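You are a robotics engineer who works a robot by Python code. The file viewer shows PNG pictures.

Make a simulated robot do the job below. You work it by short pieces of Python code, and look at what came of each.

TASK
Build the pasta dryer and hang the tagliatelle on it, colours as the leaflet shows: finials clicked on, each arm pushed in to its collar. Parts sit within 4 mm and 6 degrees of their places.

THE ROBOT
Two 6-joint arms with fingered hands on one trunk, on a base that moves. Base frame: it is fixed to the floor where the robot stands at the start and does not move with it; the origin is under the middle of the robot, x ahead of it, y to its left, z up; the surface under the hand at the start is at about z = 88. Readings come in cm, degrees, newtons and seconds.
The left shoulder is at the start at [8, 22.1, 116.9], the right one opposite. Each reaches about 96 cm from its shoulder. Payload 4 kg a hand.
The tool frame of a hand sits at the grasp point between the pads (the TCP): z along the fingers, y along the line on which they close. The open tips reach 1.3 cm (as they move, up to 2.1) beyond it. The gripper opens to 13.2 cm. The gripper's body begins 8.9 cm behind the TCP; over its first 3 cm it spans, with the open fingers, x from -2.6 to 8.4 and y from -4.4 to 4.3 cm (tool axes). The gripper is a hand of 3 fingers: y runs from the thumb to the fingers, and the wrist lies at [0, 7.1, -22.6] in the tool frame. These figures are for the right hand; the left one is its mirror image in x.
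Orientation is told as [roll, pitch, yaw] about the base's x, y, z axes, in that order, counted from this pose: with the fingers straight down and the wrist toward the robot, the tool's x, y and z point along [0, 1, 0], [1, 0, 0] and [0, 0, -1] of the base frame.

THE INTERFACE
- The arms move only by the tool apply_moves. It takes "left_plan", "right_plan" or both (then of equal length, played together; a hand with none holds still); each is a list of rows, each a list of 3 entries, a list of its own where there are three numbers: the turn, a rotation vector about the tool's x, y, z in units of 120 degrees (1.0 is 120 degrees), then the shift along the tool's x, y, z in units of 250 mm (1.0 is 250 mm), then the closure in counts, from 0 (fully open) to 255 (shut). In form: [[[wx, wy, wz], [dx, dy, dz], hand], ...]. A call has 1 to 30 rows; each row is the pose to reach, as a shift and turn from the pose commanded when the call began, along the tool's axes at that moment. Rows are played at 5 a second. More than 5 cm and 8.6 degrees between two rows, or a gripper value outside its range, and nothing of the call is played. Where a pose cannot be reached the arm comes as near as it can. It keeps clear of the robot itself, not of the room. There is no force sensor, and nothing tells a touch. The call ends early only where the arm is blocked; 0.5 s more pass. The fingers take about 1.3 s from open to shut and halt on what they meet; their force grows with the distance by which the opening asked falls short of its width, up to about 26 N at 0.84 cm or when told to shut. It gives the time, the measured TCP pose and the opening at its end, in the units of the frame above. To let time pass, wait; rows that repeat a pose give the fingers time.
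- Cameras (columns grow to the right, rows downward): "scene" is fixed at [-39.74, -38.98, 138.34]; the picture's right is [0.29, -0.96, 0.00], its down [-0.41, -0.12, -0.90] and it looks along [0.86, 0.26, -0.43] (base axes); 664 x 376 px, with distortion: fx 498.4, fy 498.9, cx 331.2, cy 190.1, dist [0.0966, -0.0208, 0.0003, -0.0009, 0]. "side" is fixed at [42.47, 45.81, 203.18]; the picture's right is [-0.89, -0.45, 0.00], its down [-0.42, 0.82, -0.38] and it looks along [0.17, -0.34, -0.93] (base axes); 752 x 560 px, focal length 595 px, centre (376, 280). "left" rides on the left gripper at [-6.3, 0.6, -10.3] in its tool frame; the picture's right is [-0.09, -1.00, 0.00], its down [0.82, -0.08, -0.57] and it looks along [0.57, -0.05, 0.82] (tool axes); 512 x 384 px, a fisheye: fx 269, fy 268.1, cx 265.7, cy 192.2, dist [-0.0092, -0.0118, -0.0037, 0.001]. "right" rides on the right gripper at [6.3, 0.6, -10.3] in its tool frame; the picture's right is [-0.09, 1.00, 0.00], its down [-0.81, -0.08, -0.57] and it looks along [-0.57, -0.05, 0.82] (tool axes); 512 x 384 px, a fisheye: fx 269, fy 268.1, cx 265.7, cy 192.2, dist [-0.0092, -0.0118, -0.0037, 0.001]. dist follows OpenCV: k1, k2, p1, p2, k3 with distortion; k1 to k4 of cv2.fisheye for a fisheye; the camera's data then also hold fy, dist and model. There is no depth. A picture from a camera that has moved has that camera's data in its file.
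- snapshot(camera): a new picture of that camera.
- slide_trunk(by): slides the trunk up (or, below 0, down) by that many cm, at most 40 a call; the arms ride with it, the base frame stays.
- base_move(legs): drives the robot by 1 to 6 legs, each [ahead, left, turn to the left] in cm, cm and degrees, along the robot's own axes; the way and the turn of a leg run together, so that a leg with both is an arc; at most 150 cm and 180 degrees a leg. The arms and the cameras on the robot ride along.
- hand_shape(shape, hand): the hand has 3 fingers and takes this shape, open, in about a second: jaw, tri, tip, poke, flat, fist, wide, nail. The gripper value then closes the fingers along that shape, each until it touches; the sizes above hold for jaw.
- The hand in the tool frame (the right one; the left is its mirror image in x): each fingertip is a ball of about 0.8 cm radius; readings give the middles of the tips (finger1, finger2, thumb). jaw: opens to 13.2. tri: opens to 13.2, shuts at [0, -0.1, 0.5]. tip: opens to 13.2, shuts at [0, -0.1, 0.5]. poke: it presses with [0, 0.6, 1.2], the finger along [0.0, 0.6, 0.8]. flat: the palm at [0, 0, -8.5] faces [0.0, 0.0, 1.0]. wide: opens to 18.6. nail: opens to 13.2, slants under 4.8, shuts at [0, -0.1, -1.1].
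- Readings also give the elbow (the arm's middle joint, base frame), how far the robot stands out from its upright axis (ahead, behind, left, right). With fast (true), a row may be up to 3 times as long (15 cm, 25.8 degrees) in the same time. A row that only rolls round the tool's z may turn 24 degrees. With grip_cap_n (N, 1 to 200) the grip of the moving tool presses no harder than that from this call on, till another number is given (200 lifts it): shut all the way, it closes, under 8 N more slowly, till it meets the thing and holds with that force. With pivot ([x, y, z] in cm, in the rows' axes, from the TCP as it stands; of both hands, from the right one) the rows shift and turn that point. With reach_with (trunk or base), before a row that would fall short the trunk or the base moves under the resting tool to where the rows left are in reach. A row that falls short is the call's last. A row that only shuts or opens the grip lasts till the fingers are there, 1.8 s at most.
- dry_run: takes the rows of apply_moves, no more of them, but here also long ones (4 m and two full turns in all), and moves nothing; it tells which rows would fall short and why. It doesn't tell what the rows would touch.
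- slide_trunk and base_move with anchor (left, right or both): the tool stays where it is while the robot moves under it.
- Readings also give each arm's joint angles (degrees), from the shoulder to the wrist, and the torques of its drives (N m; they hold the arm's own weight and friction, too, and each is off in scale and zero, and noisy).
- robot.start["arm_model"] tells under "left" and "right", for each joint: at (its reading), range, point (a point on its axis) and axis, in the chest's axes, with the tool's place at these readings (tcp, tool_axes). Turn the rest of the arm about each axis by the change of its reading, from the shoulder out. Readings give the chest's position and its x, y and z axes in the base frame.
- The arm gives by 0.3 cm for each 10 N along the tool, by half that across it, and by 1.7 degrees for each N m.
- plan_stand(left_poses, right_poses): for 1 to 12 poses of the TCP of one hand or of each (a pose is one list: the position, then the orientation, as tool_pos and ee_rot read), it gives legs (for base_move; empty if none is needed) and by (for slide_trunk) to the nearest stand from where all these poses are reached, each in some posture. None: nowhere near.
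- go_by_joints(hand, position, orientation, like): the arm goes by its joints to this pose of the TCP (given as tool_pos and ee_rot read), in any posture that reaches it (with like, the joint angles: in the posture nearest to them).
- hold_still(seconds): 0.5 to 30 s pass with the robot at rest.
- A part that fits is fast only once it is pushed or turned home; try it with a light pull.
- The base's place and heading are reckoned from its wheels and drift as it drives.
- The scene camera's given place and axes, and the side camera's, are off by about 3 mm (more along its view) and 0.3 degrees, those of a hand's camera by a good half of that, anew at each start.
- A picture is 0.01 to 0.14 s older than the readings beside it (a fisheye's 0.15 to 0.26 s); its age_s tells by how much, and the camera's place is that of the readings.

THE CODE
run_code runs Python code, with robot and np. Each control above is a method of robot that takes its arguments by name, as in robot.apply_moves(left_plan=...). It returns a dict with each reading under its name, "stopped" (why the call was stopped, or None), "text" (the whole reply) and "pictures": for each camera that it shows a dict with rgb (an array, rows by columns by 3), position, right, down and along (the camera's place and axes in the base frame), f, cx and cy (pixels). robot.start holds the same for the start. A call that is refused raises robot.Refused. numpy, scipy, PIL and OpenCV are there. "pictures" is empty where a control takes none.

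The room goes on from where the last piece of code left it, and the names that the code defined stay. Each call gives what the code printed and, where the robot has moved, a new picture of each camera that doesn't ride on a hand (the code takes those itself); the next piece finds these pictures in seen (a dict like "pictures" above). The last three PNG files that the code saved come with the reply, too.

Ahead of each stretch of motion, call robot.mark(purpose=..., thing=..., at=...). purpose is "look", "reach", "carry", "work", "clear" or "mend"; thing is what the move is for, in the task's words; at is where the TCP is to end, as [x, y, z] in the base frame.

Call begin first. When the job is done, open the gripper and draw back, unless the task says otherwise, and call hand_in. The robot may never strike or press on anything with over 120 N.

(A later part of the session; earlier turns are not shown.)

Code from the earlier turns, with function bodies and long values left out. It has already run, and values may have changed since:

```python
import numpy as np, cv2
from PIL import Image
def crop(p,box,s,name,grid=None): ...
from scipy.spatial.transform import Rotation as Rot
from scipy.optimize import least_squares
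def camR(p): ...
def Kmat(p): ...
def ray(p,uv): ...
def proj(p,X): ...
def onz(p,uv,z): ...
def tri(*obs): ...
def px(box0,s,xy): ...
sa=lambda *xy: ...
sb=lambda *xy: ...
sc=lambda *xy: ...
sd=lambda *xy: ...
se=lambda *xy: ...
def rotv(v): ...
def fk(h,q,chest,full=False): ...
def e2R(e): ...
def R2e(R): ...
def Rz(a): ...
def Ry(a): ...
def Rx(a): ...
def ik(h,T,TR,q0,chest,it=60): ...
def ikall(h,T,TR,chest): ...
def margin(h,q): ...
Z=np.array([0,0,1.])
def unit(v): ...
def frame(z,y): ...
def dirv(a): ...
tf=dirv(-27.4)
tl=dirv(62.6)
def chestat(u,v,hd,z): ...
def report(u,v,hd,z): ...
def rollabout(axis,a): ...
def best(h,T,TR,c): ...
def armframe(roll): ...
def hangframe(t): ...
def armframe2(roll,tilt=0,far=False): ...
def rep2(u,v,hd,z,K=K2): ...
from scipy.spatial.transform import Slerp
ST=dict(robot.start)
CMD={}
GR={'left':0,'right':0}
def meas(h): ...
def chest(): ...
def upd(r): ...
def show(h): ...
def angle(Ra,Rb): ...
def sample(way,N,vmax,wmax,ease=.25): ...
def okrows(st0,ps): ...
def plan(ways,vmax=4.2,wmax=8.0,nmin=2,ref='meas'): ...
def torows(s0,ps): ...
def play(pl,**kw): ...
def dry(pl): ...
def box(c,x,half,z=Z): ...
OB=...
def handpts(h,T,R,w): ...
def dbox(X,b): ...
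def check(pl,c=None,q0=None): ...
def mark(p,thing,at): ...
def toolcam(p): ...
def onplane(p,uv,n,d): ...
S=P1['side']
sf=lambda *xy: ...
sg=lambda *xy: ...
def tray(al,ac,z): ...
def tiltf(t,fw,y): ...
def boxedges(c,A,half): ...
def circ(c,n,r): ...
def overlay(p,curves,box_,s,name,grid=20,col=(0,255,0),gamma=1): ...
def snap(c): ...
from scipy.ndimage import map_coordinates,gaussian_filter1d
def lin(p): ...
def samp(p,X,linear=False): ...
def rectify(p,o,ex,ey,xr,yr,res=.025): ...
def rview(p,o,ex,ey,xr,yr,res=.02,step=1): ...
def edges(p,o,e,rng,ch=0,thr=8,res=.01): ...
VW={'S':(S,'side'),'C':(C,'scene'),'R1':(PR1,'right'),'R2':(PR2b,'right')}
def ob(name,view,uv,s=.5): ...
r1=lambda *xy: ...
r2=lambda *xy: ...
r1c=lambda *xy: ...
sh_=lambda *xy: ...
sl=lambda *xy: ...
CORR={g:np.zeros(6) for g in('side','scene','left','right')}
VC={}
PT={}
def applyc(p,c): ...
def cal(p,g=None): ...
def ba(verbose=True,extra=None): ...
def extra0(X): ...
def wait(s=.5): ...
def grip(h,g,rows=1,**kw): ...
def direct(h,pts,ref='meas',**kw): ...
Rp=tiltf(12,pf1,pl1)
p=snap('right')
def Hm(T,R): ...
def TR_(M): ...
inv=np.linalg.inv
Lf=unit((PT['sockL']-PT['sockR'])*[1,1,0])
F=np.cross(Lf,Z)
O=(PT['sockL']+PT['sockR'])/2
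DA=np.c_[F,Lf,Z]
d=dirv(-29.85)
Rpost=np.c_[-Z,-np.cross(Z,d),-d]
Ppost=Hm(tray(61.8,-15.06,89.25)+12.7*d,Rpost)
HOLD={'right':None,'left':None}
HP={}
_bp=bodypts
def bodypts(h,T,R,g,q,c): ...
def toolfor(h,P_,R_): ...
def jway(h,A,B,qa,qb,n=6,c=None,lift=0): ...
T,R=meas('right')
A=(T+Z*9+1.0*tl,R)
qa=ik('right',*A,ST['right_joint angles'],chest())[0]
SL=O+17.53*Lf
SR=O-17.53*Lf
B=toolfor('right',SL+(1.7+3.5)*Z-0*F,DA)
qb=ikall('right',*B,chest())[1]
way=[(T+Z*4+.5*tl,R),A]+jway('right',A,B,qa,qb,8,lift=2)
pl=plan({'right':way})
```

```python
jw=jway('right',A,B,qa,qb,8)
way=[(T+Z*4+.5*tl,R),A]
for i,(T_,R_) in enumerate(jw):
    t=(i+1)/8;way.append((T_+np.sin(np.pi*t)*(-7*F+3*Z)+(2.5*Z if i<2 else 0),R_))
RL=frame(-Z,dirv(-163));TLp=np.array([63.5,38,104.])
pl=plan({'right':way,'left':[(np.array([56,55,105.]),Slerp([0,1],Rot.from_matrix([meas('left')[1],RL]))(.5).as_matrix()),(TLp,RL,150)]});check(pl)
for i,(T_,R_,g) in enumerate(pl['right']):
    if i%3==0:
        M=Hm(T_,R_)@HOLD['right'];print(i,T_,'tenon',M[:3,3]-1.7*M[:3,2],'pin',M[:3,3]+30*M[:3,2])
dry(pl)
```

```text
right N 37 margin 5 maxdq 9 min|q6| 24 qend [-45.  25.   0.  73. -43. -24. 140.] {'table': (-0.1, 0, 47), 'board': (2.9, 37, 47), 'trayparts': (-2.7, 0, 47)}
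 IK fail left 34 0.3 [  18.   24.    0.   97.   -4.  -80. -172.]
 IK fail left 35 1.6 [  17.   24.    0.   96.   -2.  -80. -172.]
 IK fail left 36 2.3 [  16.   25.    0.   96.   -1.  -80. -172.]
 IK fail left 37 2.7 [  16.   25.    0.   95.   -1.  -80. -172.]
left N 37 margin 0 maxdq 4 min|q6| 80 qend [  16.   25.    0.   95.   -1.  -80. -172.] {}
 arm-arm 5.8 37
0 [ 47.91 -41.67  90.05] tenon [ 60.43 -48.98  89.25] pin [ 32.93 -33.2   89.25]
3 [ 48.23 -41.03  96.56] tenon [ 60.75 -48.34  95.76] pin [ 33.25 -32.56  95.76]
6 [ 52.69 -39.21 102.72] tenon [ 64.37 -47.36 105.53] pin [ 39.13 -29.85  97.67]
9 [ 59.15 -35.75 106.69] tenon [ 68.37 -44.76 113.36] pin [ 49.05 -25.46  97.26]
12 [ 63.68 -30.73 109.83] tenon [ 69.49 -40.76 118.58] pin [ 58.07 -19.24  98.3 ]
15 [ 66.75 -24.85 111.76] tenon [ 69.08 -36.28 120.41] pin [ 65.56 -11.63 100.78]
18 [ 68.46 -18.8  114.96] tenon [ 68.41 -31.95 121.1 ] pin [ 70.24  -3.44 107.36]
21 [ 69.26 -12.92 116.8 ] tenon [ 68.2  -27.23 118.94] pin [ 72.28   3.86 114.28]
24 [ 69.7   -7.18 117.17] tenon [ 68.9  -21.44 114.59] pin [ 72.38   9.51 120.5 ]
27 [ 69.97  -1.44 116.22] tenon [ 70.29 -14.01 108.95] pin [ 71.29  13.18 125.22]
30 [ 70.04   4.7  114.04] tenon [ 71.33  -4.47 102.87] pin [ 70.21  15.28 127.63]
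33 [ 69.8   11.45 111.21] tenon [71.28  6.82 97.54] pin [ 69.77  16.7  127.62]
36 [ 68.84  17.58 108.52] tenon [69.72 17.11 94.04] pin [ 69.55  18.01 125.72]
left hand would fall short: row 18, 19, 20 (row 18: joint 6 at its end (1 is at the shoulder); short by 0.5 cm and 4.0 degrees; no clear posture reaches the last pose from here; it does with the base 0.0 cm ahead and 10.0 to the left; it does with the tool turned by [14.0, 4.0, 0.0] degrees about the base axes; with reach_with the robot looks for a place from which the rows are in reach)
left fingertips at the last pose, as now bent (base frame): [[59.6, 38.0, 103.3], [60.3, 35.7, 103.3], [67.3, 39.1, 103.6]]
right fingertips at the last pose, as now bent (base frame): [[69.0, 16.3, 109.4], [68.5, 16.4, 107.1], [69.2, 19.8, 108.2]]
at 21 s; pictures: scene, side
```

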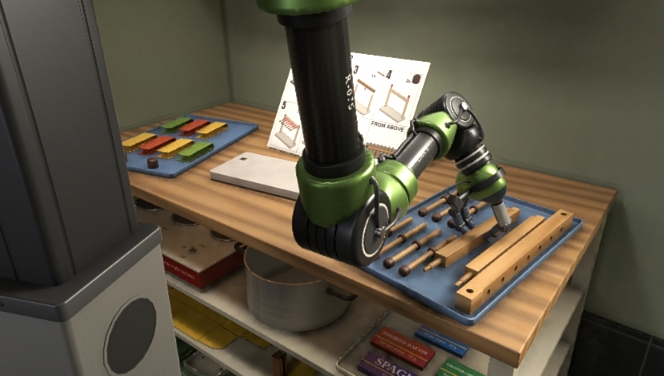

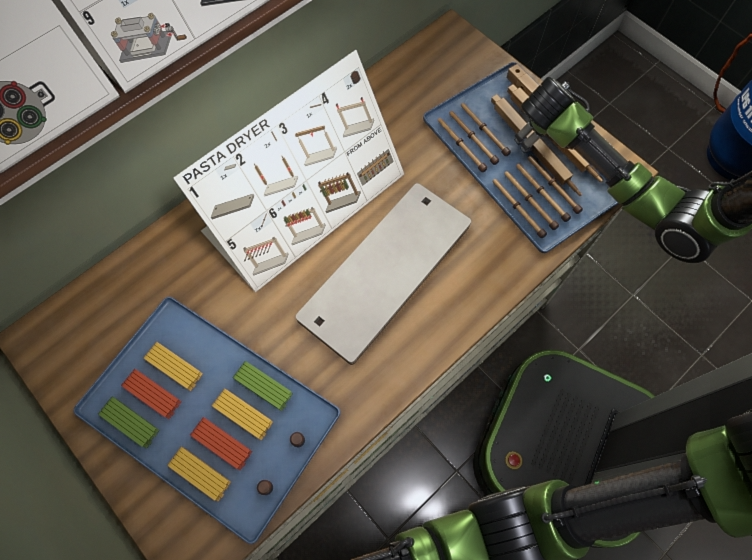

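```python
RL=tiltf(25,dirv(-58),dirv(-148));TLp=np.array([64,36.5,100.])
pl=plan({'right':way,'left':[(np.array([57,54,104.]),Slerp([0,1],Rot.from_matrix([meas('left')[1],RL]))(.5).as_matrix()),(TLp,RL,130)]});check(pl)
dry(pl)
```

```text
right N 37 margin 5 maxdq 9 min|q6| 24 qend [-45.  25.   0.  73. -43. -24. 140.] {'table': (-0.1, 0, 47), 'board': (2.9, 37, 47), 'trayparts': (-2.7, 0, 47)}
left N 37 margin 7 maxdq 4 min|q6| 69 qend [  23.   19.    0.   94.   13.  -69. -161.] {}
 arm-arm 9.5 37
every row is in reach
left fingertips at the last pose, as now bent (base frame): [[60.4, 35.1, 98.9], [61.6, 33.3, 99.9], [67.5, 38.4, 99.6]]
right fingertips at the last pose, as now bent (base frame): [[69.0, 16.3, 109.4], [68.5, 16.4, 107.1], [69.2, 19.8, 108.2]]
at 21 s; pictures: scene, side
```

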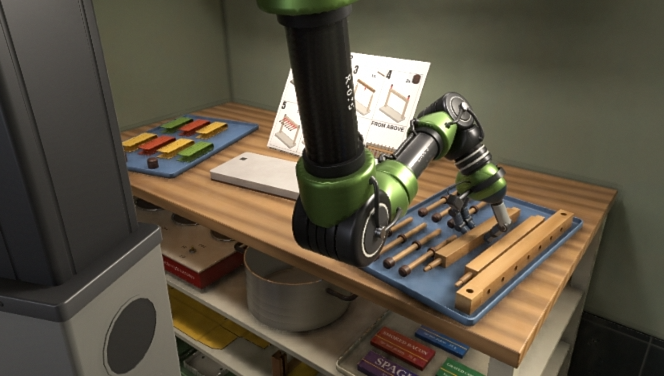

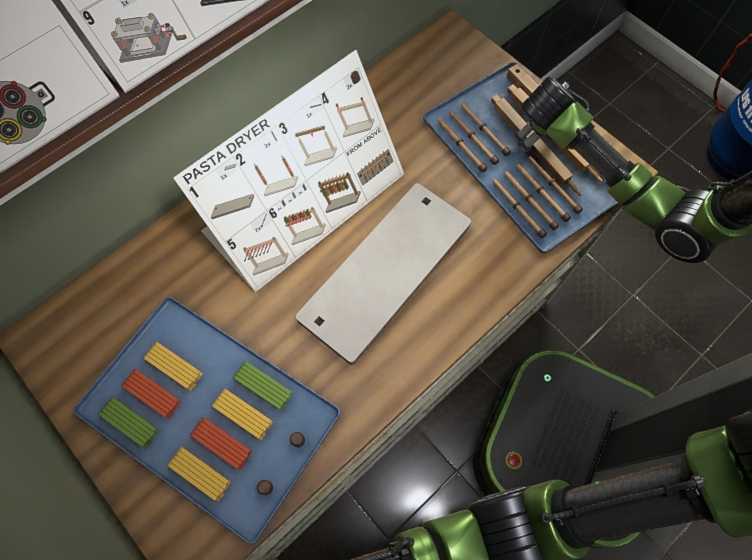

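```python
def part(pl,i,j=None): return {h:v[i:(None if j is None else j+1)] for h,v in pl.items()}
def snap(c):
    p=robot.snapshot(camera=c)['pictures'][c];p['cam']=c
    if c in GR: p['tool']=meas(c);p['tips']=np.array(ST[c+'_fingertips'])
    return p
mark('carry','first post',B[0])
play(part(pl,0,7));show('right');pa=snap('right')
if ST['right_width']>1.5:
    play(part(pl,7));show('right')
    PR4=snap('right');PL4=snap('left')
    def postcur(M):
        A_=M[:3,:3];o=M[:3,3]
        return boxedges(o+12.65*A_[:,2],A_,(1.1,1.1,12.65))+boxedges(o-.85*A_[:,2],A_,(.7,.7,.85))
    def sockcur(s,w=.75): return [np.array([s+w*(a*F+b*Lf) for a,b in((1,1),(1,-1),(-1,-1),(-1,1),(1,1))])]
    M=Hm(*meas('right'))@HOLD['right']
    overlay(cal(PR4),postcur(M)+sockcur(SL),(0,0,512,384),2.5,'a.png')
    overlay(cal(PL4),postcur(M)+sockcur(SL),(0,0,512,384),2.5,'b.png')
```

```text
right N 7 at [ 55.37 -38.34 103.87] err [ 0.06 -0.1  -0.08] ang [ 0.17  0.14 -0.13] w 2.59 t 22.6
left N 7 at [ 53.04  64.34 102.2 ] err [-0.   -0.11 -0.11] ang [-0.05  0.03 -0.08] w 5.93 t 22.6
right t 22.6 pos [55.37, -38.34, 103.87] rot [-32.5, -6.5, 56.8] w 2.59 q [8.0, 8.3, 0.0, 114.4, -45.5, -105.8, -70.9] 
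   tips [[1.13, 1.81, 0.32], [-1.11, 1.76, 0.4], [-0.08, -1.68, 0.19]] tq [-1.17, 12.11, -0.62, 5.84, -0.53, 0.48, 0.09]
right N 30 at [ 68.71  18.08 108.39] err [-0.01 -0.14  0.16] ang [-0.17 -0.07 -0.12] w 2.42 t 29.9
left N 30 at [64.23 36.45 99.9 ] err [ 0.23 -0.05 -0.1 ] ang [-0.17 -0.11  0.1 ] w 6.34 t 29.9
right t 29.9 pos [68.71, 18.08, 108.39] rot [78.3, -2.0, -101.8] w 2.42 q [-45.3, 23.8, 0.0, 74.5, -42.6, -24.6, 138.9] 
   tips [[1.25, 1.7, 0.38], [-1.28, 1.66, 0.41], [-0.03, -1.76, 0.37]] tq [-0.91, 18.76, -0.67, 7.52, -0.54, 0.72, -0.33]
at 30 s; pictures: scene, side, a.png, b.png
```

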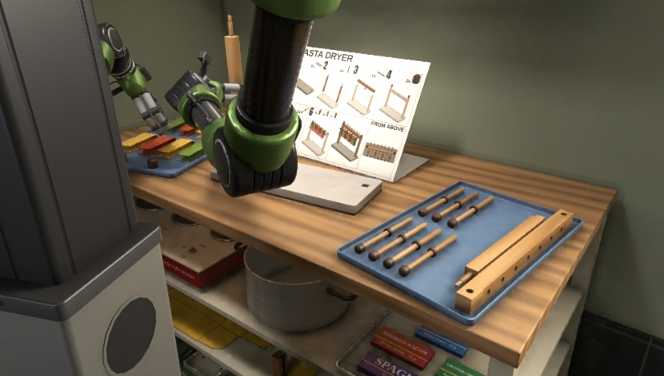

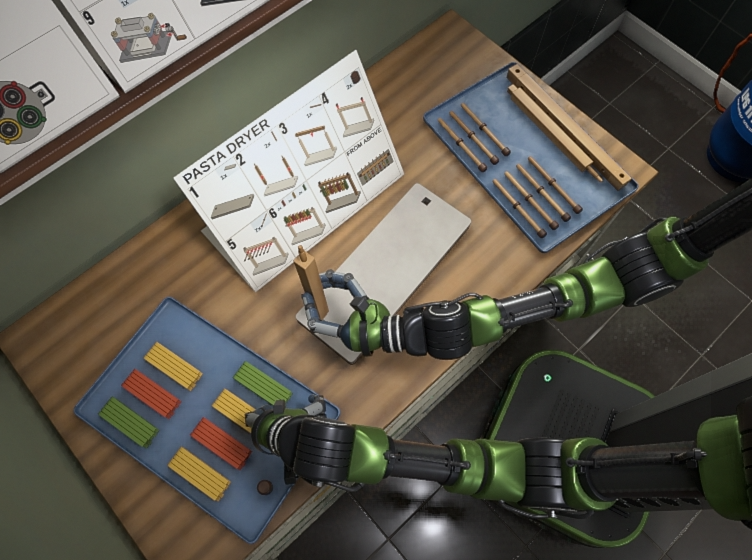

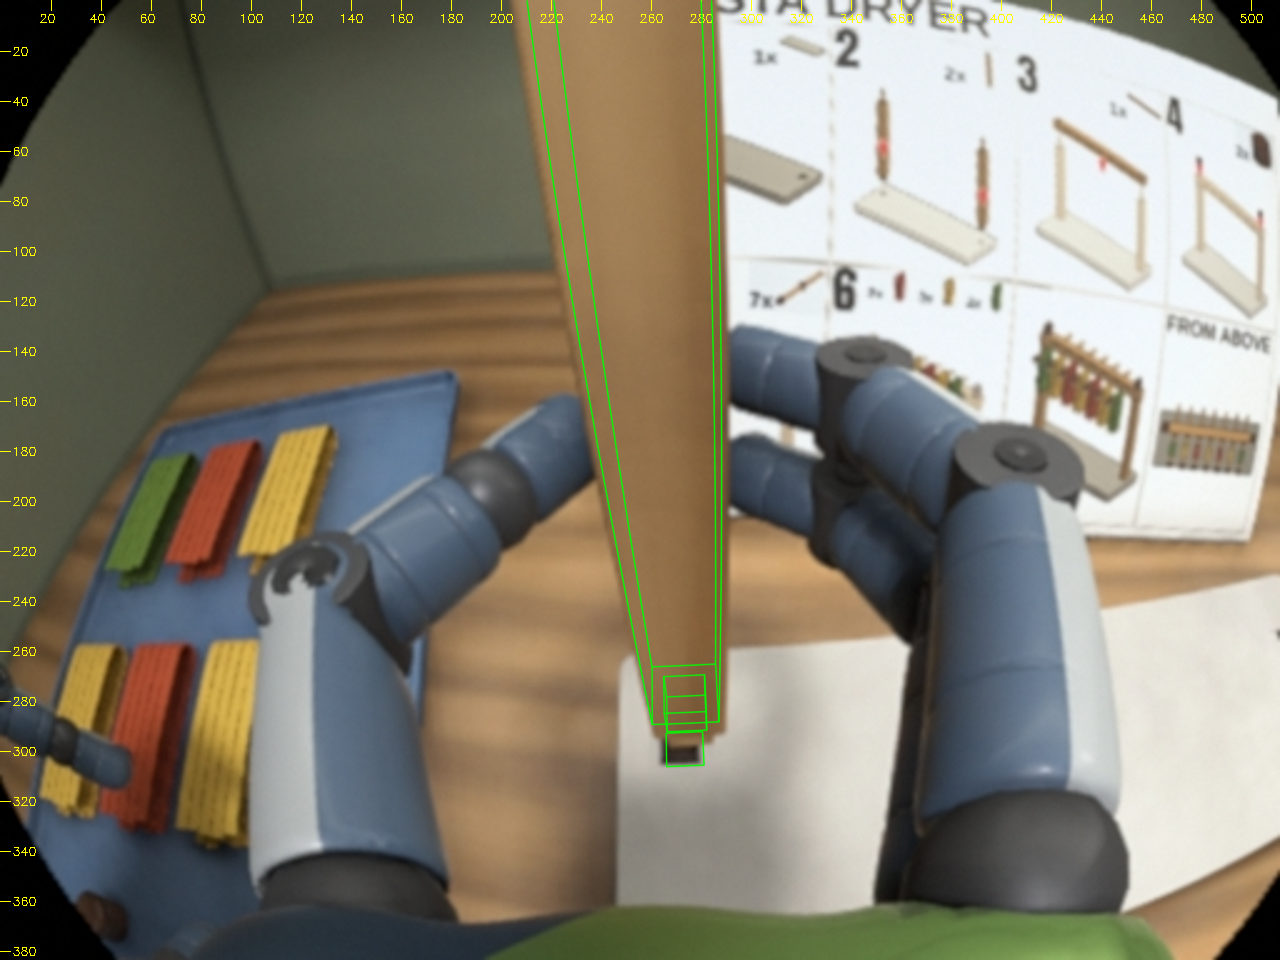

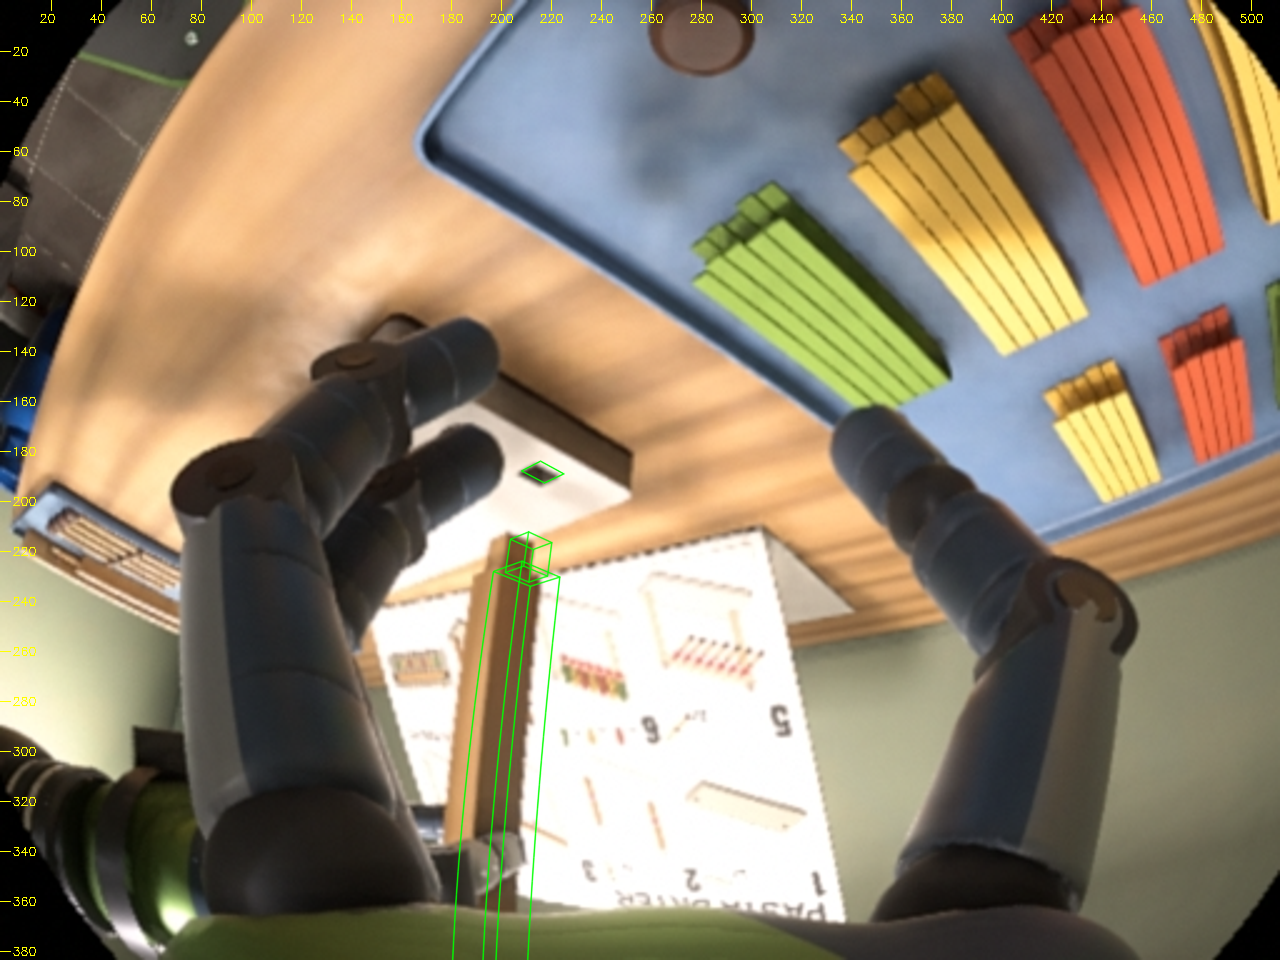

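```python
S4=dict(seen['side'],cam='side');C4=dict(seen['scene'],cam='scene')
crop(PR4,(235,245,315,325),8,'a1.png',10);crop(PL4,(175,170,255,250),8,'a2.png',10)
def hcat(names,out):
    ims=[np.array(Image.open(n)) for n in names];H=max(i.shape[0] for i in ims)
    Image.fromarray(np.hstack([np.pad(i,((0,H-i.shape[0]),(0,0),(0,0))) for i in ims])).save(out)
hcat(['a1.png','a2.png'],'a.png')
crop(S4,(280,240,360,345),8,'a1.png',10);crop(C4,(195,5,275,110),8,'a2.png',10);hcat(['a1.png','a2.png'],'b.png')
crop(PR4,(400,100,512,270),6,'a1.png',10);crop(PL4,(140,195,350,365),4,'a2.png',10);hcat(['a1.png','a2.png'],'c.png')
import os
for f in('a1.png','a2.png'): os.remove(f)
```

```text
at 30 s; pictures: a.png, b.png, c.png
```

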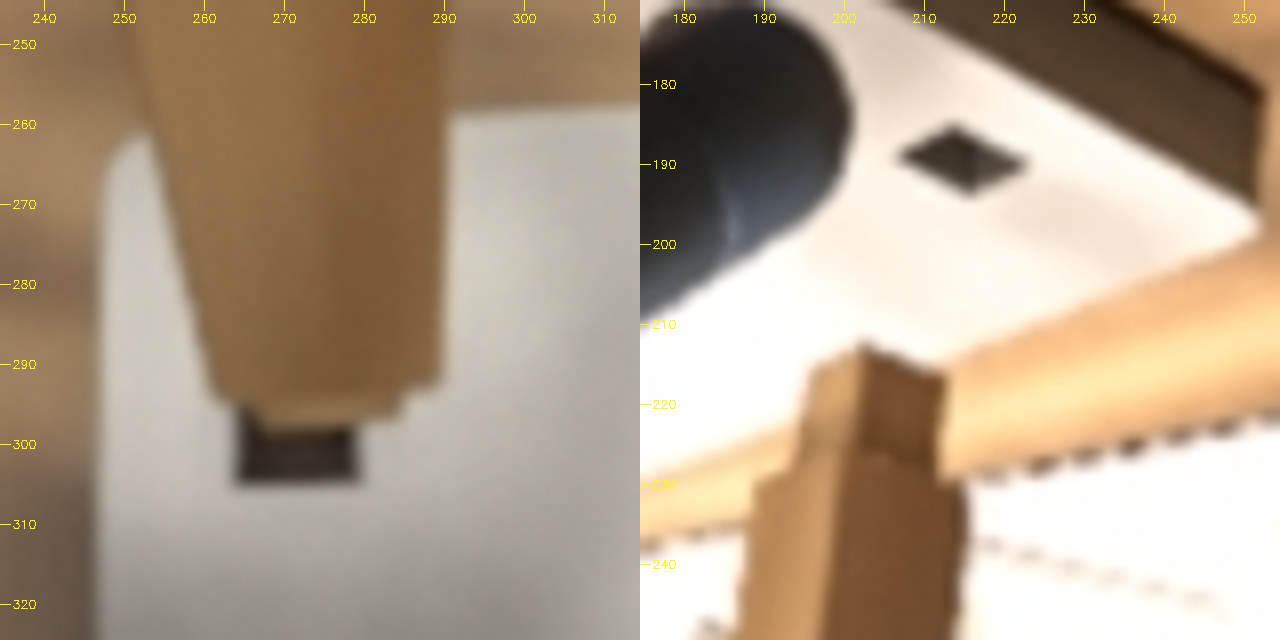

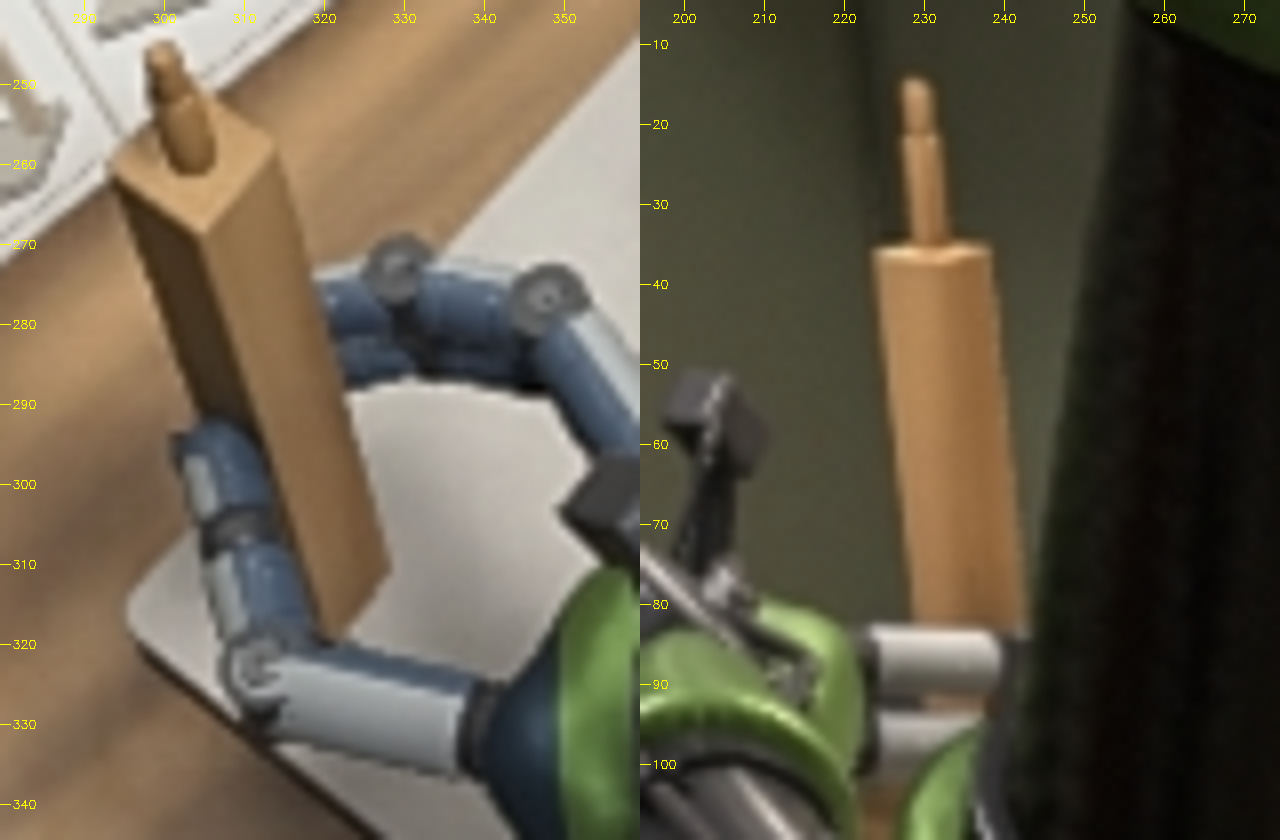

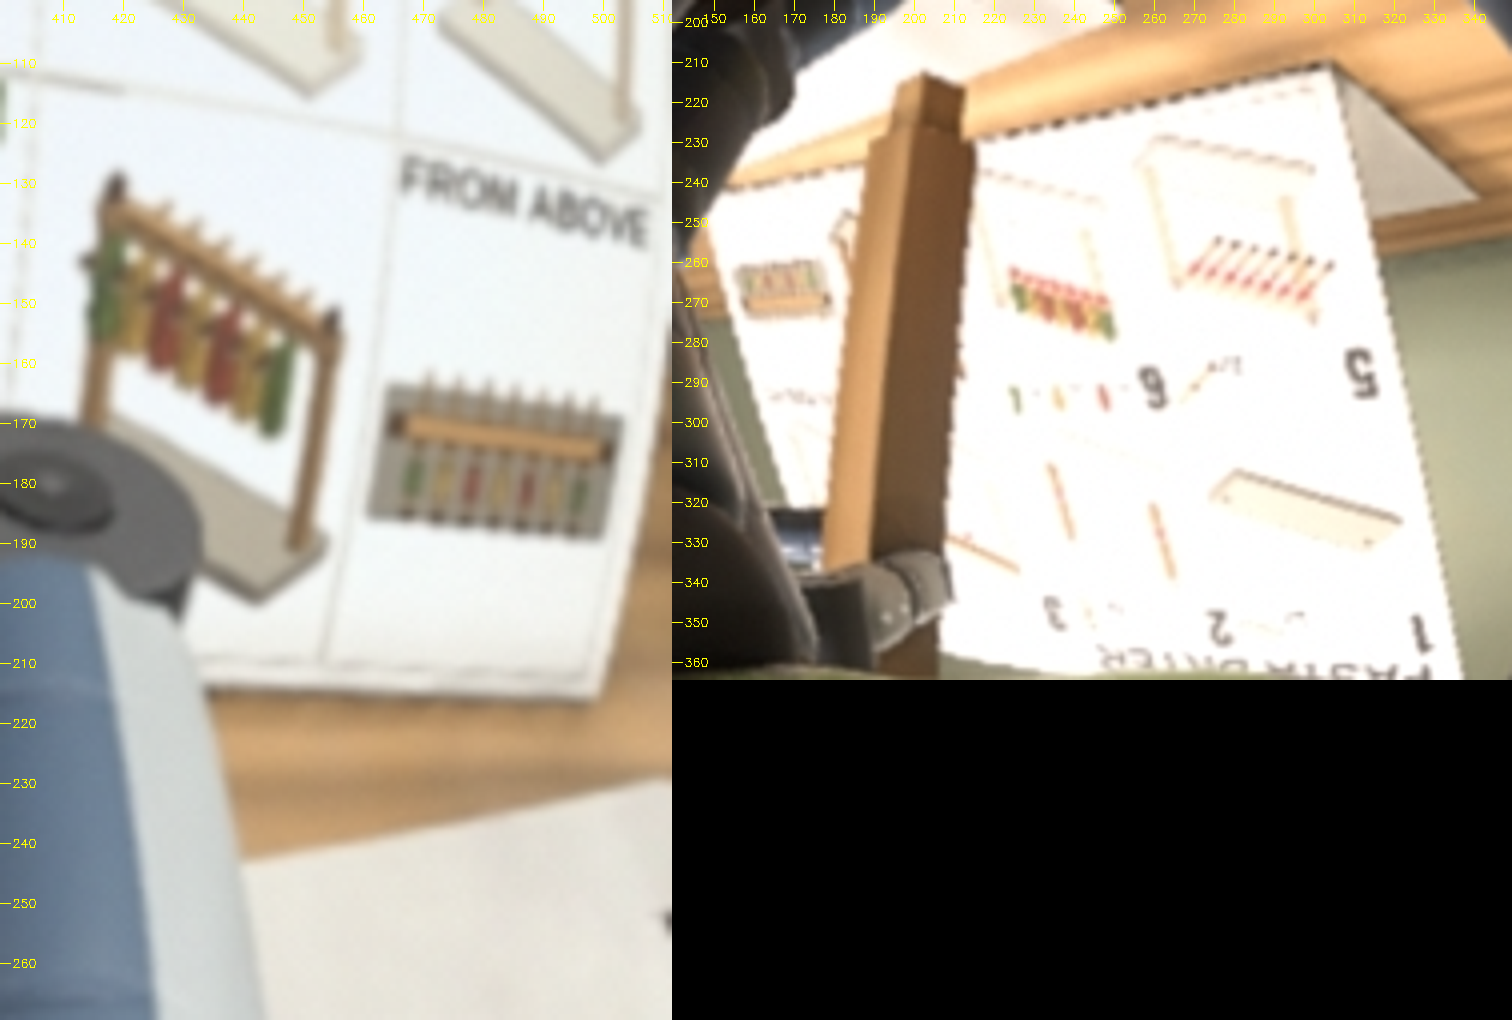

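```python
def hcat(parts,out):
    ims=[]
    for a in parts:
        if isinstance(a,np.ndarray): ims.append(a);continue
        f,args=a[0],a[1:];f(*args,'/tmp/_t.png');ims.append(np.array(Image.open('/tmp/_t.png')))
    H=max(i.shape[0] for i in ims)
    Image.fromarray(np.hstack([np.pad(i,((0,H-i.shape[0]),(0,4),(0,0))) for i in ims])).save(out)
def find_edges(p,X,Xn,w,thr=3):
    uv=proj(p,X);t=proj(p,Xn)-uv;t/=np.linalg.norm(t,axis=1)[:,None]+1e-12;n=np.c_[-t[:,1],t[:,0]]
    s=np.arange(-w-1.5,w+1.51,.2);im=p['rgb'].astype(float);H,W=im.shape[:2]
    v=0
    for o in(-.6,0,.6):
        Q=uv[:,None]+s[None,:,None]*n[:,None]+o*t[:,None]
        v=v+np.stack([map_coordinates(im[...,c],[Q[...,1],Q[...,0]],order=1,mode='nearest') for c in range(3)],-1)/3
    g=np.linalg.norm(gaussian_filter1d(v,2.5,axis=1,order=1),axis=2)/.2;g[:,np.abs(s)>w]=0
    i=np.clip(g.argmax(1),1,len(s)-2);k=np.arange(len(i));a,b,c=g[k,i-1],g[k,i],g[k,i+1]
    d=s[i]+.2*np.clip(.5*(a-c)/np.minimum(a-2*b+c,-1e-9),-1,1)
    ok=(b>thr)&(a>0)&(c>0)&(uv[:,0]>2)&(uv[:,0]<W-3)&(uv[:,1]>2)&(uv[:,1]<H-3)
    return uv+d[:,None]*n,n,ok
def efit(model,x0,sig,views,ws=(5,3,2,1.5),pts=None,pr=True,spx=.5):
    # model(x,key)-> list of polylines to match in view key ; views: key->picture ; pts(x)->[(key,X,uv,s)]
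    x=np.array(x0,float);x0=x.copy();sig=np.array(sig,float)
    for w in ws:
        M={}
        for k,p in views.items():
            Ls=model(x,k)
            if not Ls: continue
            X=np.concatenate(Ls);Xn=np.concatenate([L+np.gradient(L,axis=0)*.05 for L in Ls])
            wt=np.concatenate([np.full(len(L),min(1,np.sqrt(5/len(L)))) for L in Ls])
            M[k]=find_edges(p,X,Xn,w if np.isscalar(w) else w[k])+(wt,)
        def res(x,sep=False):
            o={k:(((proj(views[k],np.concatenate(model(x,k)))-u)*n).sum(1)*ok*(1 if sep else wt/spx)) for k,(u,n,ok,wt) in M.items()}
            if sep: return o
            e=[(proj(views[k],X)-uv)/s for k,X,uv,s in pts(x)] if pts else []
            return np.concatenate(list(o.values())+[(x-x0)/sig]+e)
        r=least_squares(res,x,loss='cauchy',f_scale=1.5,x_scale=sig);x=r.x
    if pr:
        print('fit',x.round(3).tolist());print(' sd',np.sqrt(np.diag(np.linalg.pinv(r.jac.T@r.jac))).round(3).tolist())
        for k,e in res(x,True).items():
            i=0;o=[]
            for L in model(x,k):
                m=M[k][2][i:i+len(L)];o.append((round(float(np.median(e[i:i+len(L)][m])),1) if m.any() else None));i+=len(L)
            print('  ',k,o)
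    return x
def seg(a,b,n=10): return np.linspace(np.array(a,float),np.array(b,float),n)
def xf(M,Ls): return [L@M[:3,:3].T+M[:3,3] for L in Ls]
r4=lambda *xy:px((235,245),8,xy);l4=lambda x,y:px((175,170),8,(x-640,y));s4=lambda *xy:px((280,240),8,xy);c4=lambda x,y:px((195,5),8,(x-640,y))
VW['R4']=(PR4,'right');VW['L4']=(PL4,'left')
ob('sockL','L4',l4(962,160.5),.3)
ob('sLfl','L4',l4(953,125));ob('sLfr','L4',l4(896,157));ob('sLfl','R4',r4(233,488));ob('sLfr','R4',r4(362,484))
ob('leafBL','L4',px((140,195),4,(1332-672,66)),.7);ob('leafBR','R4',px((400,100),6,(600,698)),.7);ob('leaffin','R4',px((0,0),2.5,(1261,150)),.7)
for k,o in dict(tFL=dict(R4=r4(261,433),L4=l4(865,342)),tFR=dict(R4=r4(403,420),L4=l4(811,368)),sFL=dict(R4=r4(213,403),L4=l4(842,452)),sFR=dict(R4=r4(443,389),L4=l4(755,483),S=s4(391,572)),
   uFL=dict(S=s4(203,234),C=c4(874,252)),uFR=dict(S=s4(276,142),C=c4(957,258)),pin=dict(S=s4(160,52),C=c4(917,80))).items():
    for v,uv in o.items(): ob('P1'+k,v,uv,.6)
def extra1(X): return extra0(X)+list(((X['sLfl']+X['sLfr'])/2-X['sockL']+.5*np.linalg.norm(X['sLfl']-X['sLfr'])*F)/.03)+[(X['sLfl'][2]-X['sLfr'][2])/.02]
ba(extra=extra1)
for k,X in PT.items():
    if k[:2] in('P1','sL','so'): print('%8s'%k,X,DA.T@(X-PT['sockL']))
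```

```text
S rms 0.27 [('tabBR', [0.2, -1.6])]
C rms 0.28 []
R1 rms 0.15 []
R2 rms 0.13 []
R4 rms 0.19 []
L4 rms 0.13 []
side [ 0.15  0.04  0.2  -0.08 -0.08  0.17]
scene [-0.03 -0.06 -0.21 -0.05 -0.05 -0.06]
left [-0.02 -0.08 -0.03  0.1  -0.05 -0.01]
right [-0.04 -0.11  0.06  0.04  0.06 -0.16]
R1 [-0.06 -0.   -0.    0.   -0.03  0.  ]
R2 [ 0.05  0.01  0.01 -0.01  0.03 -0.01]
R4 [-0.   -0.03  0.01  0.    0.   -0.01]
L4 [-0.   -0.02 -0.01  0.01 -0.   -0.  ]
   sockL [69.47 18.21 90.37] [0. 0. 0.]
   sockR [ 62.26 -16.09  90.37] [ -0.   -35.05  -0.  ]
    sLfl [68.86 19.14 90.38] [-0.79  0.78  0.01]
    sLfr [68.57 17.61 90.38] [-0.76 -0.77  0.01]
   P1tFL [68.16 18.78 94.1 ] [-1.4   0.29  3.72]
   P1tFR [67.95 17.25 94.04] [-1.29 -1.25  3.67]
   P1sFL [67.89 19.24 95.99] [-1.76  0.68  5.62]
   P1sFR [67.49 16.98 95.92] [-1.69 -1.62  5.55]
   P1uFL [ 68.06  19.47 120.85] [-1.64  0.95 30.48]
   P1uFR [ 67.88  17.06 120.72] [-1.32 -1.46 30.35]
   P1pin [ 69.12  18.17 125.38] [-0.34 -0.11 35.01]
at 30 s; pictures: none, as the robot has not moved
```

```python
def setframe():
    global Lf,F,O,DA,SL,SR
    SL=PT['sockL'].copy();SR=PT['sockR'].copy();Lf=unit((SL-SR)*[1,1,0]);F=np.cross(Lf,Z);O=(SL+SR)/2;DA=np.c_[F,Lf,Z]
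setframe()
def calv(v): return applyc(VW[v][0],CORR[VW[v][1]]+VC.get(v,0))
def pose(x,o,A): return Hm(o+A@x[:3],A@rotv(np.radians(x[3:6])))
def postmodel(x,k,o):
    w,wt,lt,L=x[6]/2,x[7]/2,x[8],x[9];M=pose(x,o,DA)
    if k=='R': E=[seg((-w,w,.5),(-w,w,9)),seg((-w,w,14.5),(-w,w,20)),seg((-w,-w,.5),(-w,-w,9)),seg((-w,-w,16),(-w,-w,20)),seg((-wt,-wt*.7,-lt),(-wt,wt*.7,-lt),5)]
    if k=='L': E=[seg((-w,-w,.5),(-w,-w,11)),seg((-w,w,.5),(-w,w,11)),seg((w,w,.5),(w,w,11)),seg((-wt,-wt,-.4),(-wt,-wt,-lt+.3),4),seg((-wt,wt,-.4),(-wt,wt,-lt+.3),4),seg((wt,wt,-.4),(wt,wt,-lt+.3),4),seg((-wt*.7,wt,-lt),(wt*.7,wt,-lt),5),seg((-wt,wt*.6,-lt),(-wt,-wt*.6,-lt),5)]
    if k=='S': E=[seg((w,w,16),(w,w,L-1)),seg((-w,w,15),(-w,w,L-1)),seg((-w,-w,1),(-w,-w,L-1)),seg((-w*.7,w,L),(w*.7,w,L),4),seg((-w,-w*.7,L),(-w,w*.7,L),4),seg((-w*.7,-w,L),(w*.5,-w,L),4),seg((-w,-w*.8,0),(-w,w*.3,0),4)]
    if k=='C': E=[seg((-w,w,15),(-w,w,L-1)),seg((w,-w,18),(w,-w,L-1))]
    return xf(M,E)
vs={'R':calv('R4'),'L':calv('L4'),'S':cal(S4),'C':cal(C4)}
xp=efit(lambda x,k:postmodel(x,k,SL),[-.5,-.45,5.55,-.5,.4,0,2.4,1.55,1.8,24.9],[.5,.5,.5,2,2,3,.1,.1,.2,.3],vs,ws=(3,2,1.5))
def sockmodel(x,k,o):
    w=x[3]/2;c=o+DA@x[:3]
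    E=[seg((-w,-w*.6,0),(-w,w*.6,0),5),seg((w,-w*.6,0),(w,w*.6,0),5),seg((-w*.6,w,0),(w*.6,w,0),5),seg((-w*.6,-w,0),(w*.6,-w,0),5)]
    if k=='R': E=[E[0],seg((-w*.8,w,0),(-w*.2,w,0),4),seg((-w*.8,-w,0),(-w*.3,-w,0),4)]
    return xf(Hm(c,DA),E)
xs=efit(lambda x,k:sockmodel(x,k,SL),[0,0,0,1.55],[.2,.2,.1,.1],{'R':vs['R'],'L':vs['L'],'S':cal(S,'side')},ws=(2,1.5))
M=pose(xp,SL,DA);print('tenon end',DA.T@(M[:3,3]-xp[8]*M[:3,2]-SL));HOLD['right']=inv(Hm(*meas('right')))@M;print(HOLD['right'])
print(toolcam(PR4)['position'],toolcam(PL4)['position'])
```

```text
fit [-0.605, -0.446, 5.472, -0.661, 0.546, 0.531, 2.305, 1.479, 1.753, 24.837]
 sd [0.016, 0.019, 0.129, 0.053, 0.087, 0.645, 0.01, 0.029, 0.128, 0.153]
   R [0.0, -0.0, -0.0, -0.1, -0.1]
   L [0.3, 0.2, -0.3, 0.1, 0.2, -0.0, 0.1, -0.0]
   S [-0.1, 0.1, 0.0, 0.1, 0.1, -0.1, 0.1]
   C [0.1, -0.2]
fit [0.012, 0.009, 0.0, 1.53]
 sd [0.022, 0.016, 0.024, 0.023]
   R [-0.2, 0.1, -0.0]
   L [0.1, 0.1, -0.1, 0.0]
   S [0.1, 0.0, 0.0, -0.0]
tenon end [-0.62 -0.47  3.72]
[[  0.19   0.02   0.98 -12.26]
 [ -0.01  -1.     0.02  -0.28]
 [  0.98  -0.01  -0.19   2.65]
 [  0.     0.     0.     1.  ]]
[  6.04   0.63 -10.33] [ -6.45   0.84 -10.43]
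at 30 s; pictures: none, as the robot has not moved
```

```python
def relpose(h,D,base=None):
    # apply world transform D (4x4) to the commanded pose
    return TR_(D@Hm(*(base or CMD[h])))
def go(ways,**kw):
    pk={k:kw.pop(k) for k in('vmax','wmax','nmin') if k in kw}
    pl=plan(ways,ref='cmd',**pk);return play(pl,**kw)
Mt=Hm(SL+(xp[8]+.4)*Z,DA);D=Mt@inv(M)
B=relpose('right',D)
mark('carry','first post',B[0]-2.1*Z)
go({'right':[(B[0]+.8*Z,B[1]),B]},vmax=1.2,nmin=4);wait(.5);show('right')
def look(*cs): return {c[0].upper() if c!='scene' else 'C':cal(snap(c)) for c in cs}
V5=look('right','left','side','scene')
def fixview(p,feat):
    return p
xp=efit(lambda x,k:postmodel(x,k,SL),[0,0,2.15,0,0,0,2.305,1.48,1.75,24.84],[.3,.3,.2,1,1,1,.01,.02,.05,.05],V5,ws=(3,2,1.5))
M=pose(xp,SL,DA);print('tenon end',DA.T@(M[:3,3]-xp[8]*M[:3,2]-SL))
print(toolcam(V5['R'])['position'],toolcam(V5['L'])['position'])
ov=lambda p,cur,b,s:(lambda n:overlay(p,cur,b,s,n,10),)
def around(p,X,r): 
    u=proj(p,X);return (int(u[0])-r,int(u[1])-r,int(u[0])+r,int(u[1])+r)
def postcur(M):
    A_=M[:3,:3];o=M[:3,3]
    return boxedges(o+12.42*A_[:,2],A_,(1.15,1.15,12.42))+boxedges(o-.87*A_[:,2],A_,(.74,.74,.87))
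hcat([ov(V5[k],sockcur(SL,.765),around(V5[k],SL+Z,32),10) for k in 'RL'],'a.png')
```

```text
right N 4 at [ 69.21  18.3  104.92] err [-0.05 -0.12  0.01] ang [ 0.12  0.12 -0.08] w 2.42 t 31.2
right t 31.7 pos [69.21, 18.3, 104.91] rot [78.6, -1.1, -102.2] w 2.42 q [-45.2, 25.0, 0.0, 66.6, -56.8, -20.2, 154.5] 
   tips [[1.25, 1.7, 0.38], [-1.28, 1.66, 0.41], [-0.03, -1.76, 0.37]] tq [-0.88, 19.61, -0.59, 7.17, -0.64, 0.53, -0.37]
fit [-0.204, 0.16, 1.902, 0.345, 0.61, -0.533, 2.285, 1.467, 1.771, 24.858]
 sd [0.02, 0.02, 0.056, 0.072, 0.096, 0.625, 0.015, 0.021, 0.051, 0.051]
   R [-0.2, 0.9, 0.1, -0.4, None]
   L [0.4, 0.1, -0.4, -0.0, 0.0, 0.3, 0.1, 0.1]
   S [-0.1, -0.0, -0.2, -0.2, -0.1, 0.1, 0.3]
   C [-0.0, -0.3]
tenon end [-0.22  0.17  0.13]
[  6.28   0.52 -10.49] [ -6.51   0.74 -10.41]
at 32 s; pictures: scene, side, _t.png, a.png
```

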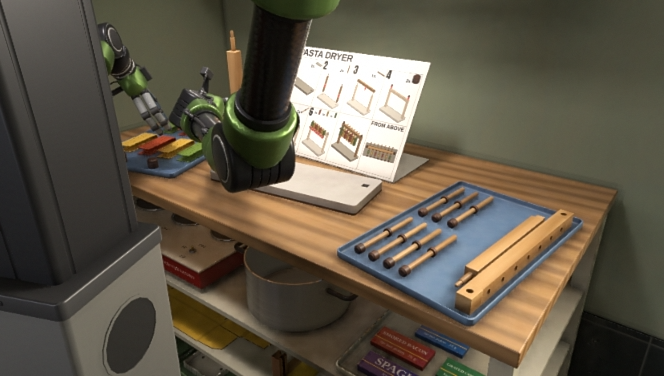

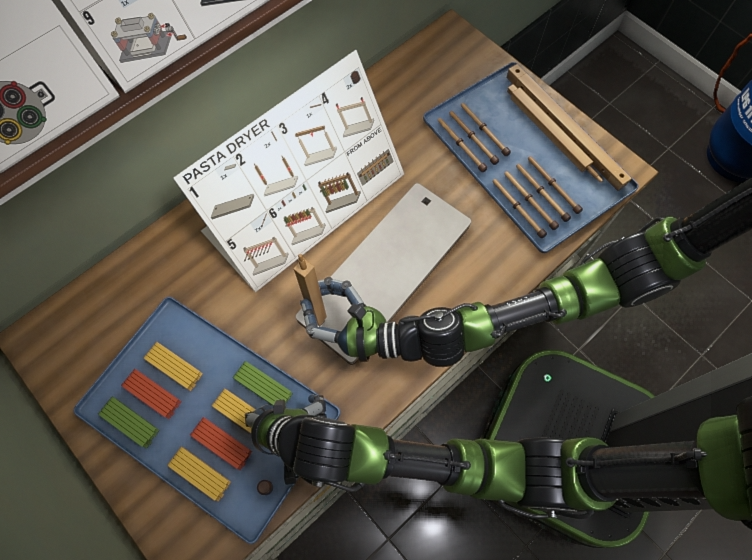

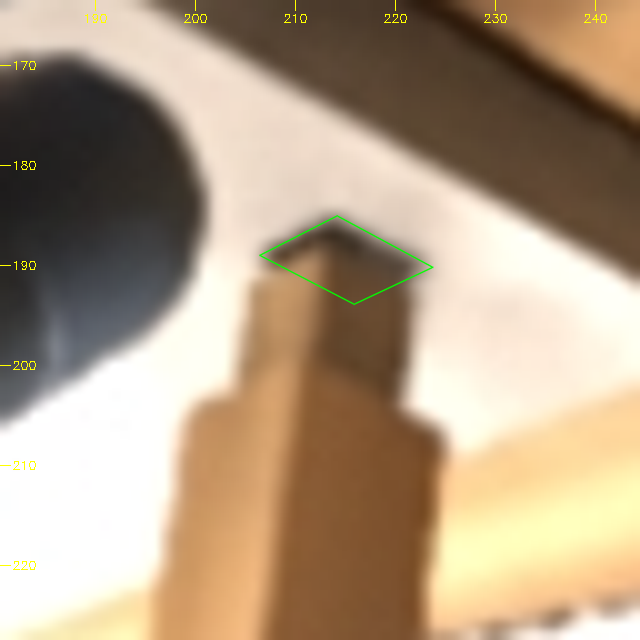

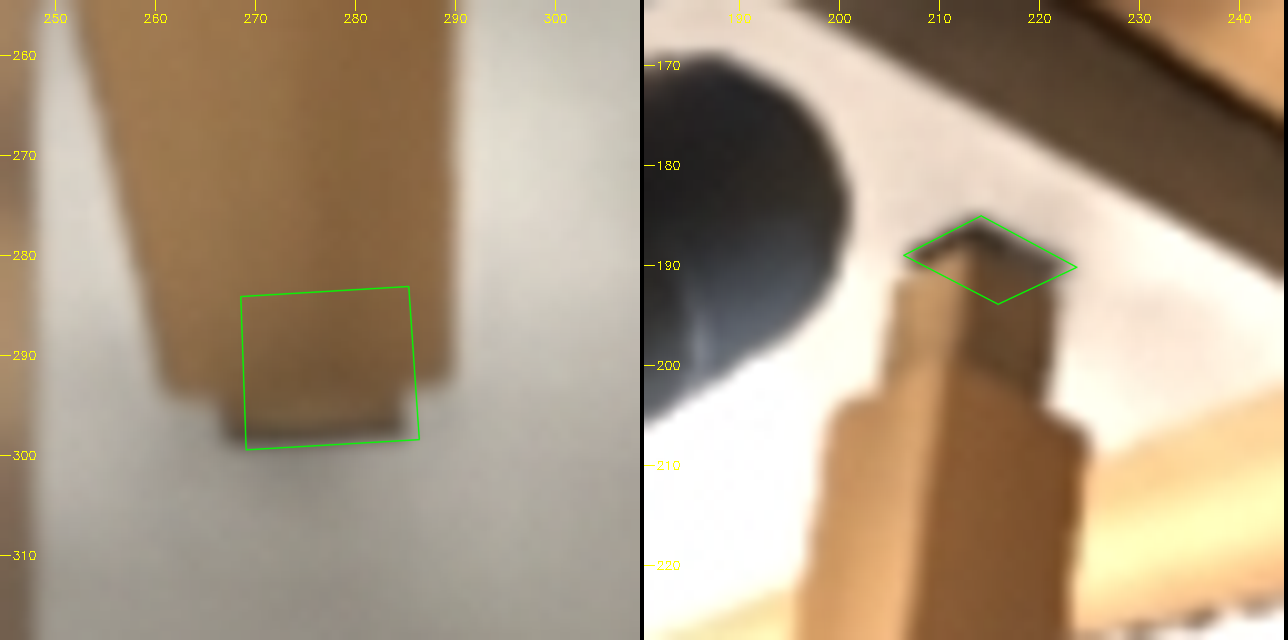

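```python
def about(c,rv,t=(0,0,0)):
    R=rotv(np.radians(rv));return Hm(c-R@c+np.array(t),R)
D=about(SL,-.4*Lf,.12*F);B=relpose('right',D)
mark('work','first post',B[0]-2.1*Z)
direct('right',[(B[0]-.1*Z,B[1]),(B[0]-.3*Z,),(B[0]-.55*Z,),(B[0]-.8*Z,)],ref='cmd');show('right')
V5=look('right','left')
def hcat(parts,out):
    ims=[]
    for a in parts:
        if isinstance(a,np.ndarray): ims.append(a);continue
        a[0](*a[1:],'/tmp/_t.bmp');ims.append(np.array(Image.open('/tmp/_t.bmp')))
    H=max(i.shape[0] for i in ims)
    Image.fromarray(np.hstack([np.pad(i,((0,H-i.shape[0]),(0,4),(0,0))) for i in ims])).save(out)
hcat([ov(V5[k],[],around(V5[k],SL+Z,32),10) for k in 'RL'],'a.png')
```

```text
right N 4 at [ 69.37  18.22 104.21] err [ 0.09 -0.19  0.1 ] ang [ 0.23  0.19 -0.08] w 2.42 t 32.9
right t 32.9 pos [69.37, 18.22, 104.21] rot [78.9, -1.0, -102.3] w 2.42 q [-45.2, 25.5, 0.0, 64.4, -62.2, -19.1, 160.0] 
   tips [[1.25, 1.7, 0.38], [-1.28, 1.66, 0.41], [-0.03, -1.76, 0.37]] tq [-0.56, 20.03, -0.38, 6.9, -0.7, 0.55, -0.25]
at 33 s; pictures: scene, side, a.png
```

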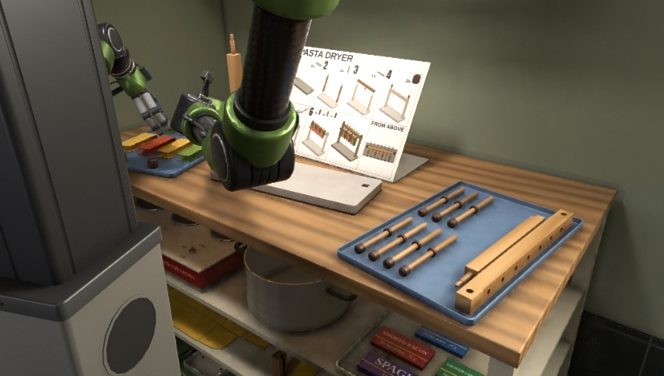

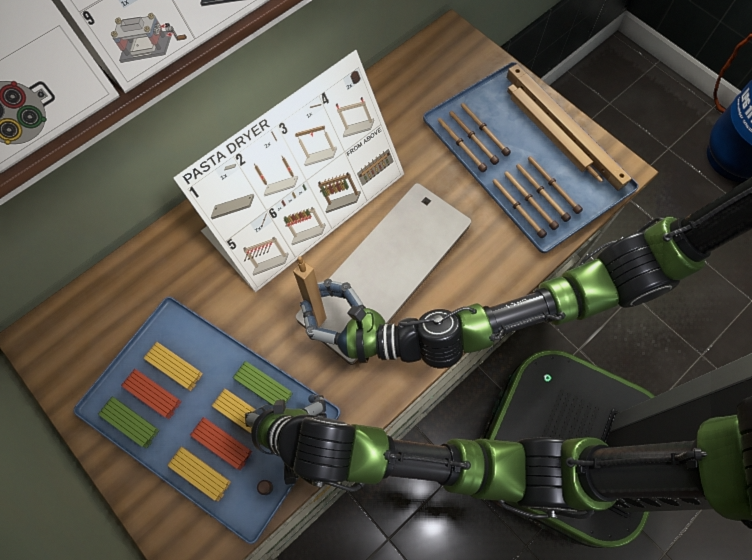

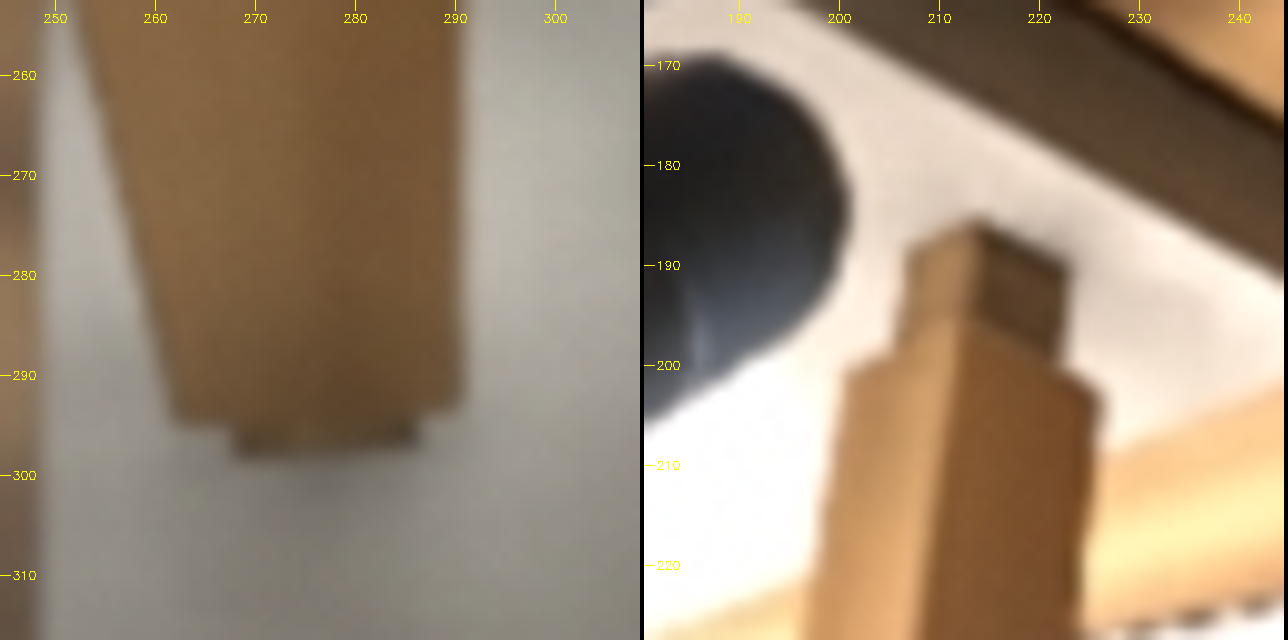

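```python
B=CMD['right']
direct('right',[(B[0]-.4*Z,B[1]),(B[0]-.8*Z,),(B[0]-1.2*Z,),(B[0]-1.5*Z,),(B[0]-1.7*Z,)],ref='cmd');show('right')
V5=look('right','left')
hcat([ov(V5[k],[],around(V5[k],SL+Z,32),10) for k in 'RL'],'a.png')
```

```text
right N 5 at [ 69.26  18.45 102.86] err [-0.02  0.04  0.45] ang [-0.07 -0.25  0.03] w 2.42 t 34.4
right t 34.4 pos [69.26, 18.45, 102.86] rot [79.4, -1.2, -102.2] w 2.42 q [-45.3, 26.0, 0.0, 61.0, -70.7, -17.9, 168.7] 
   tips [[1.25, 1.7, 0.38], [-1.28, 1.66, 0.41], [-0.03, -1.76, 0.37]] tq [-1.1, 16.17, -0.64, 4.37, 0.15, 0.11, 0.24]
at 34 s; pictures: scene, side, a.png
```

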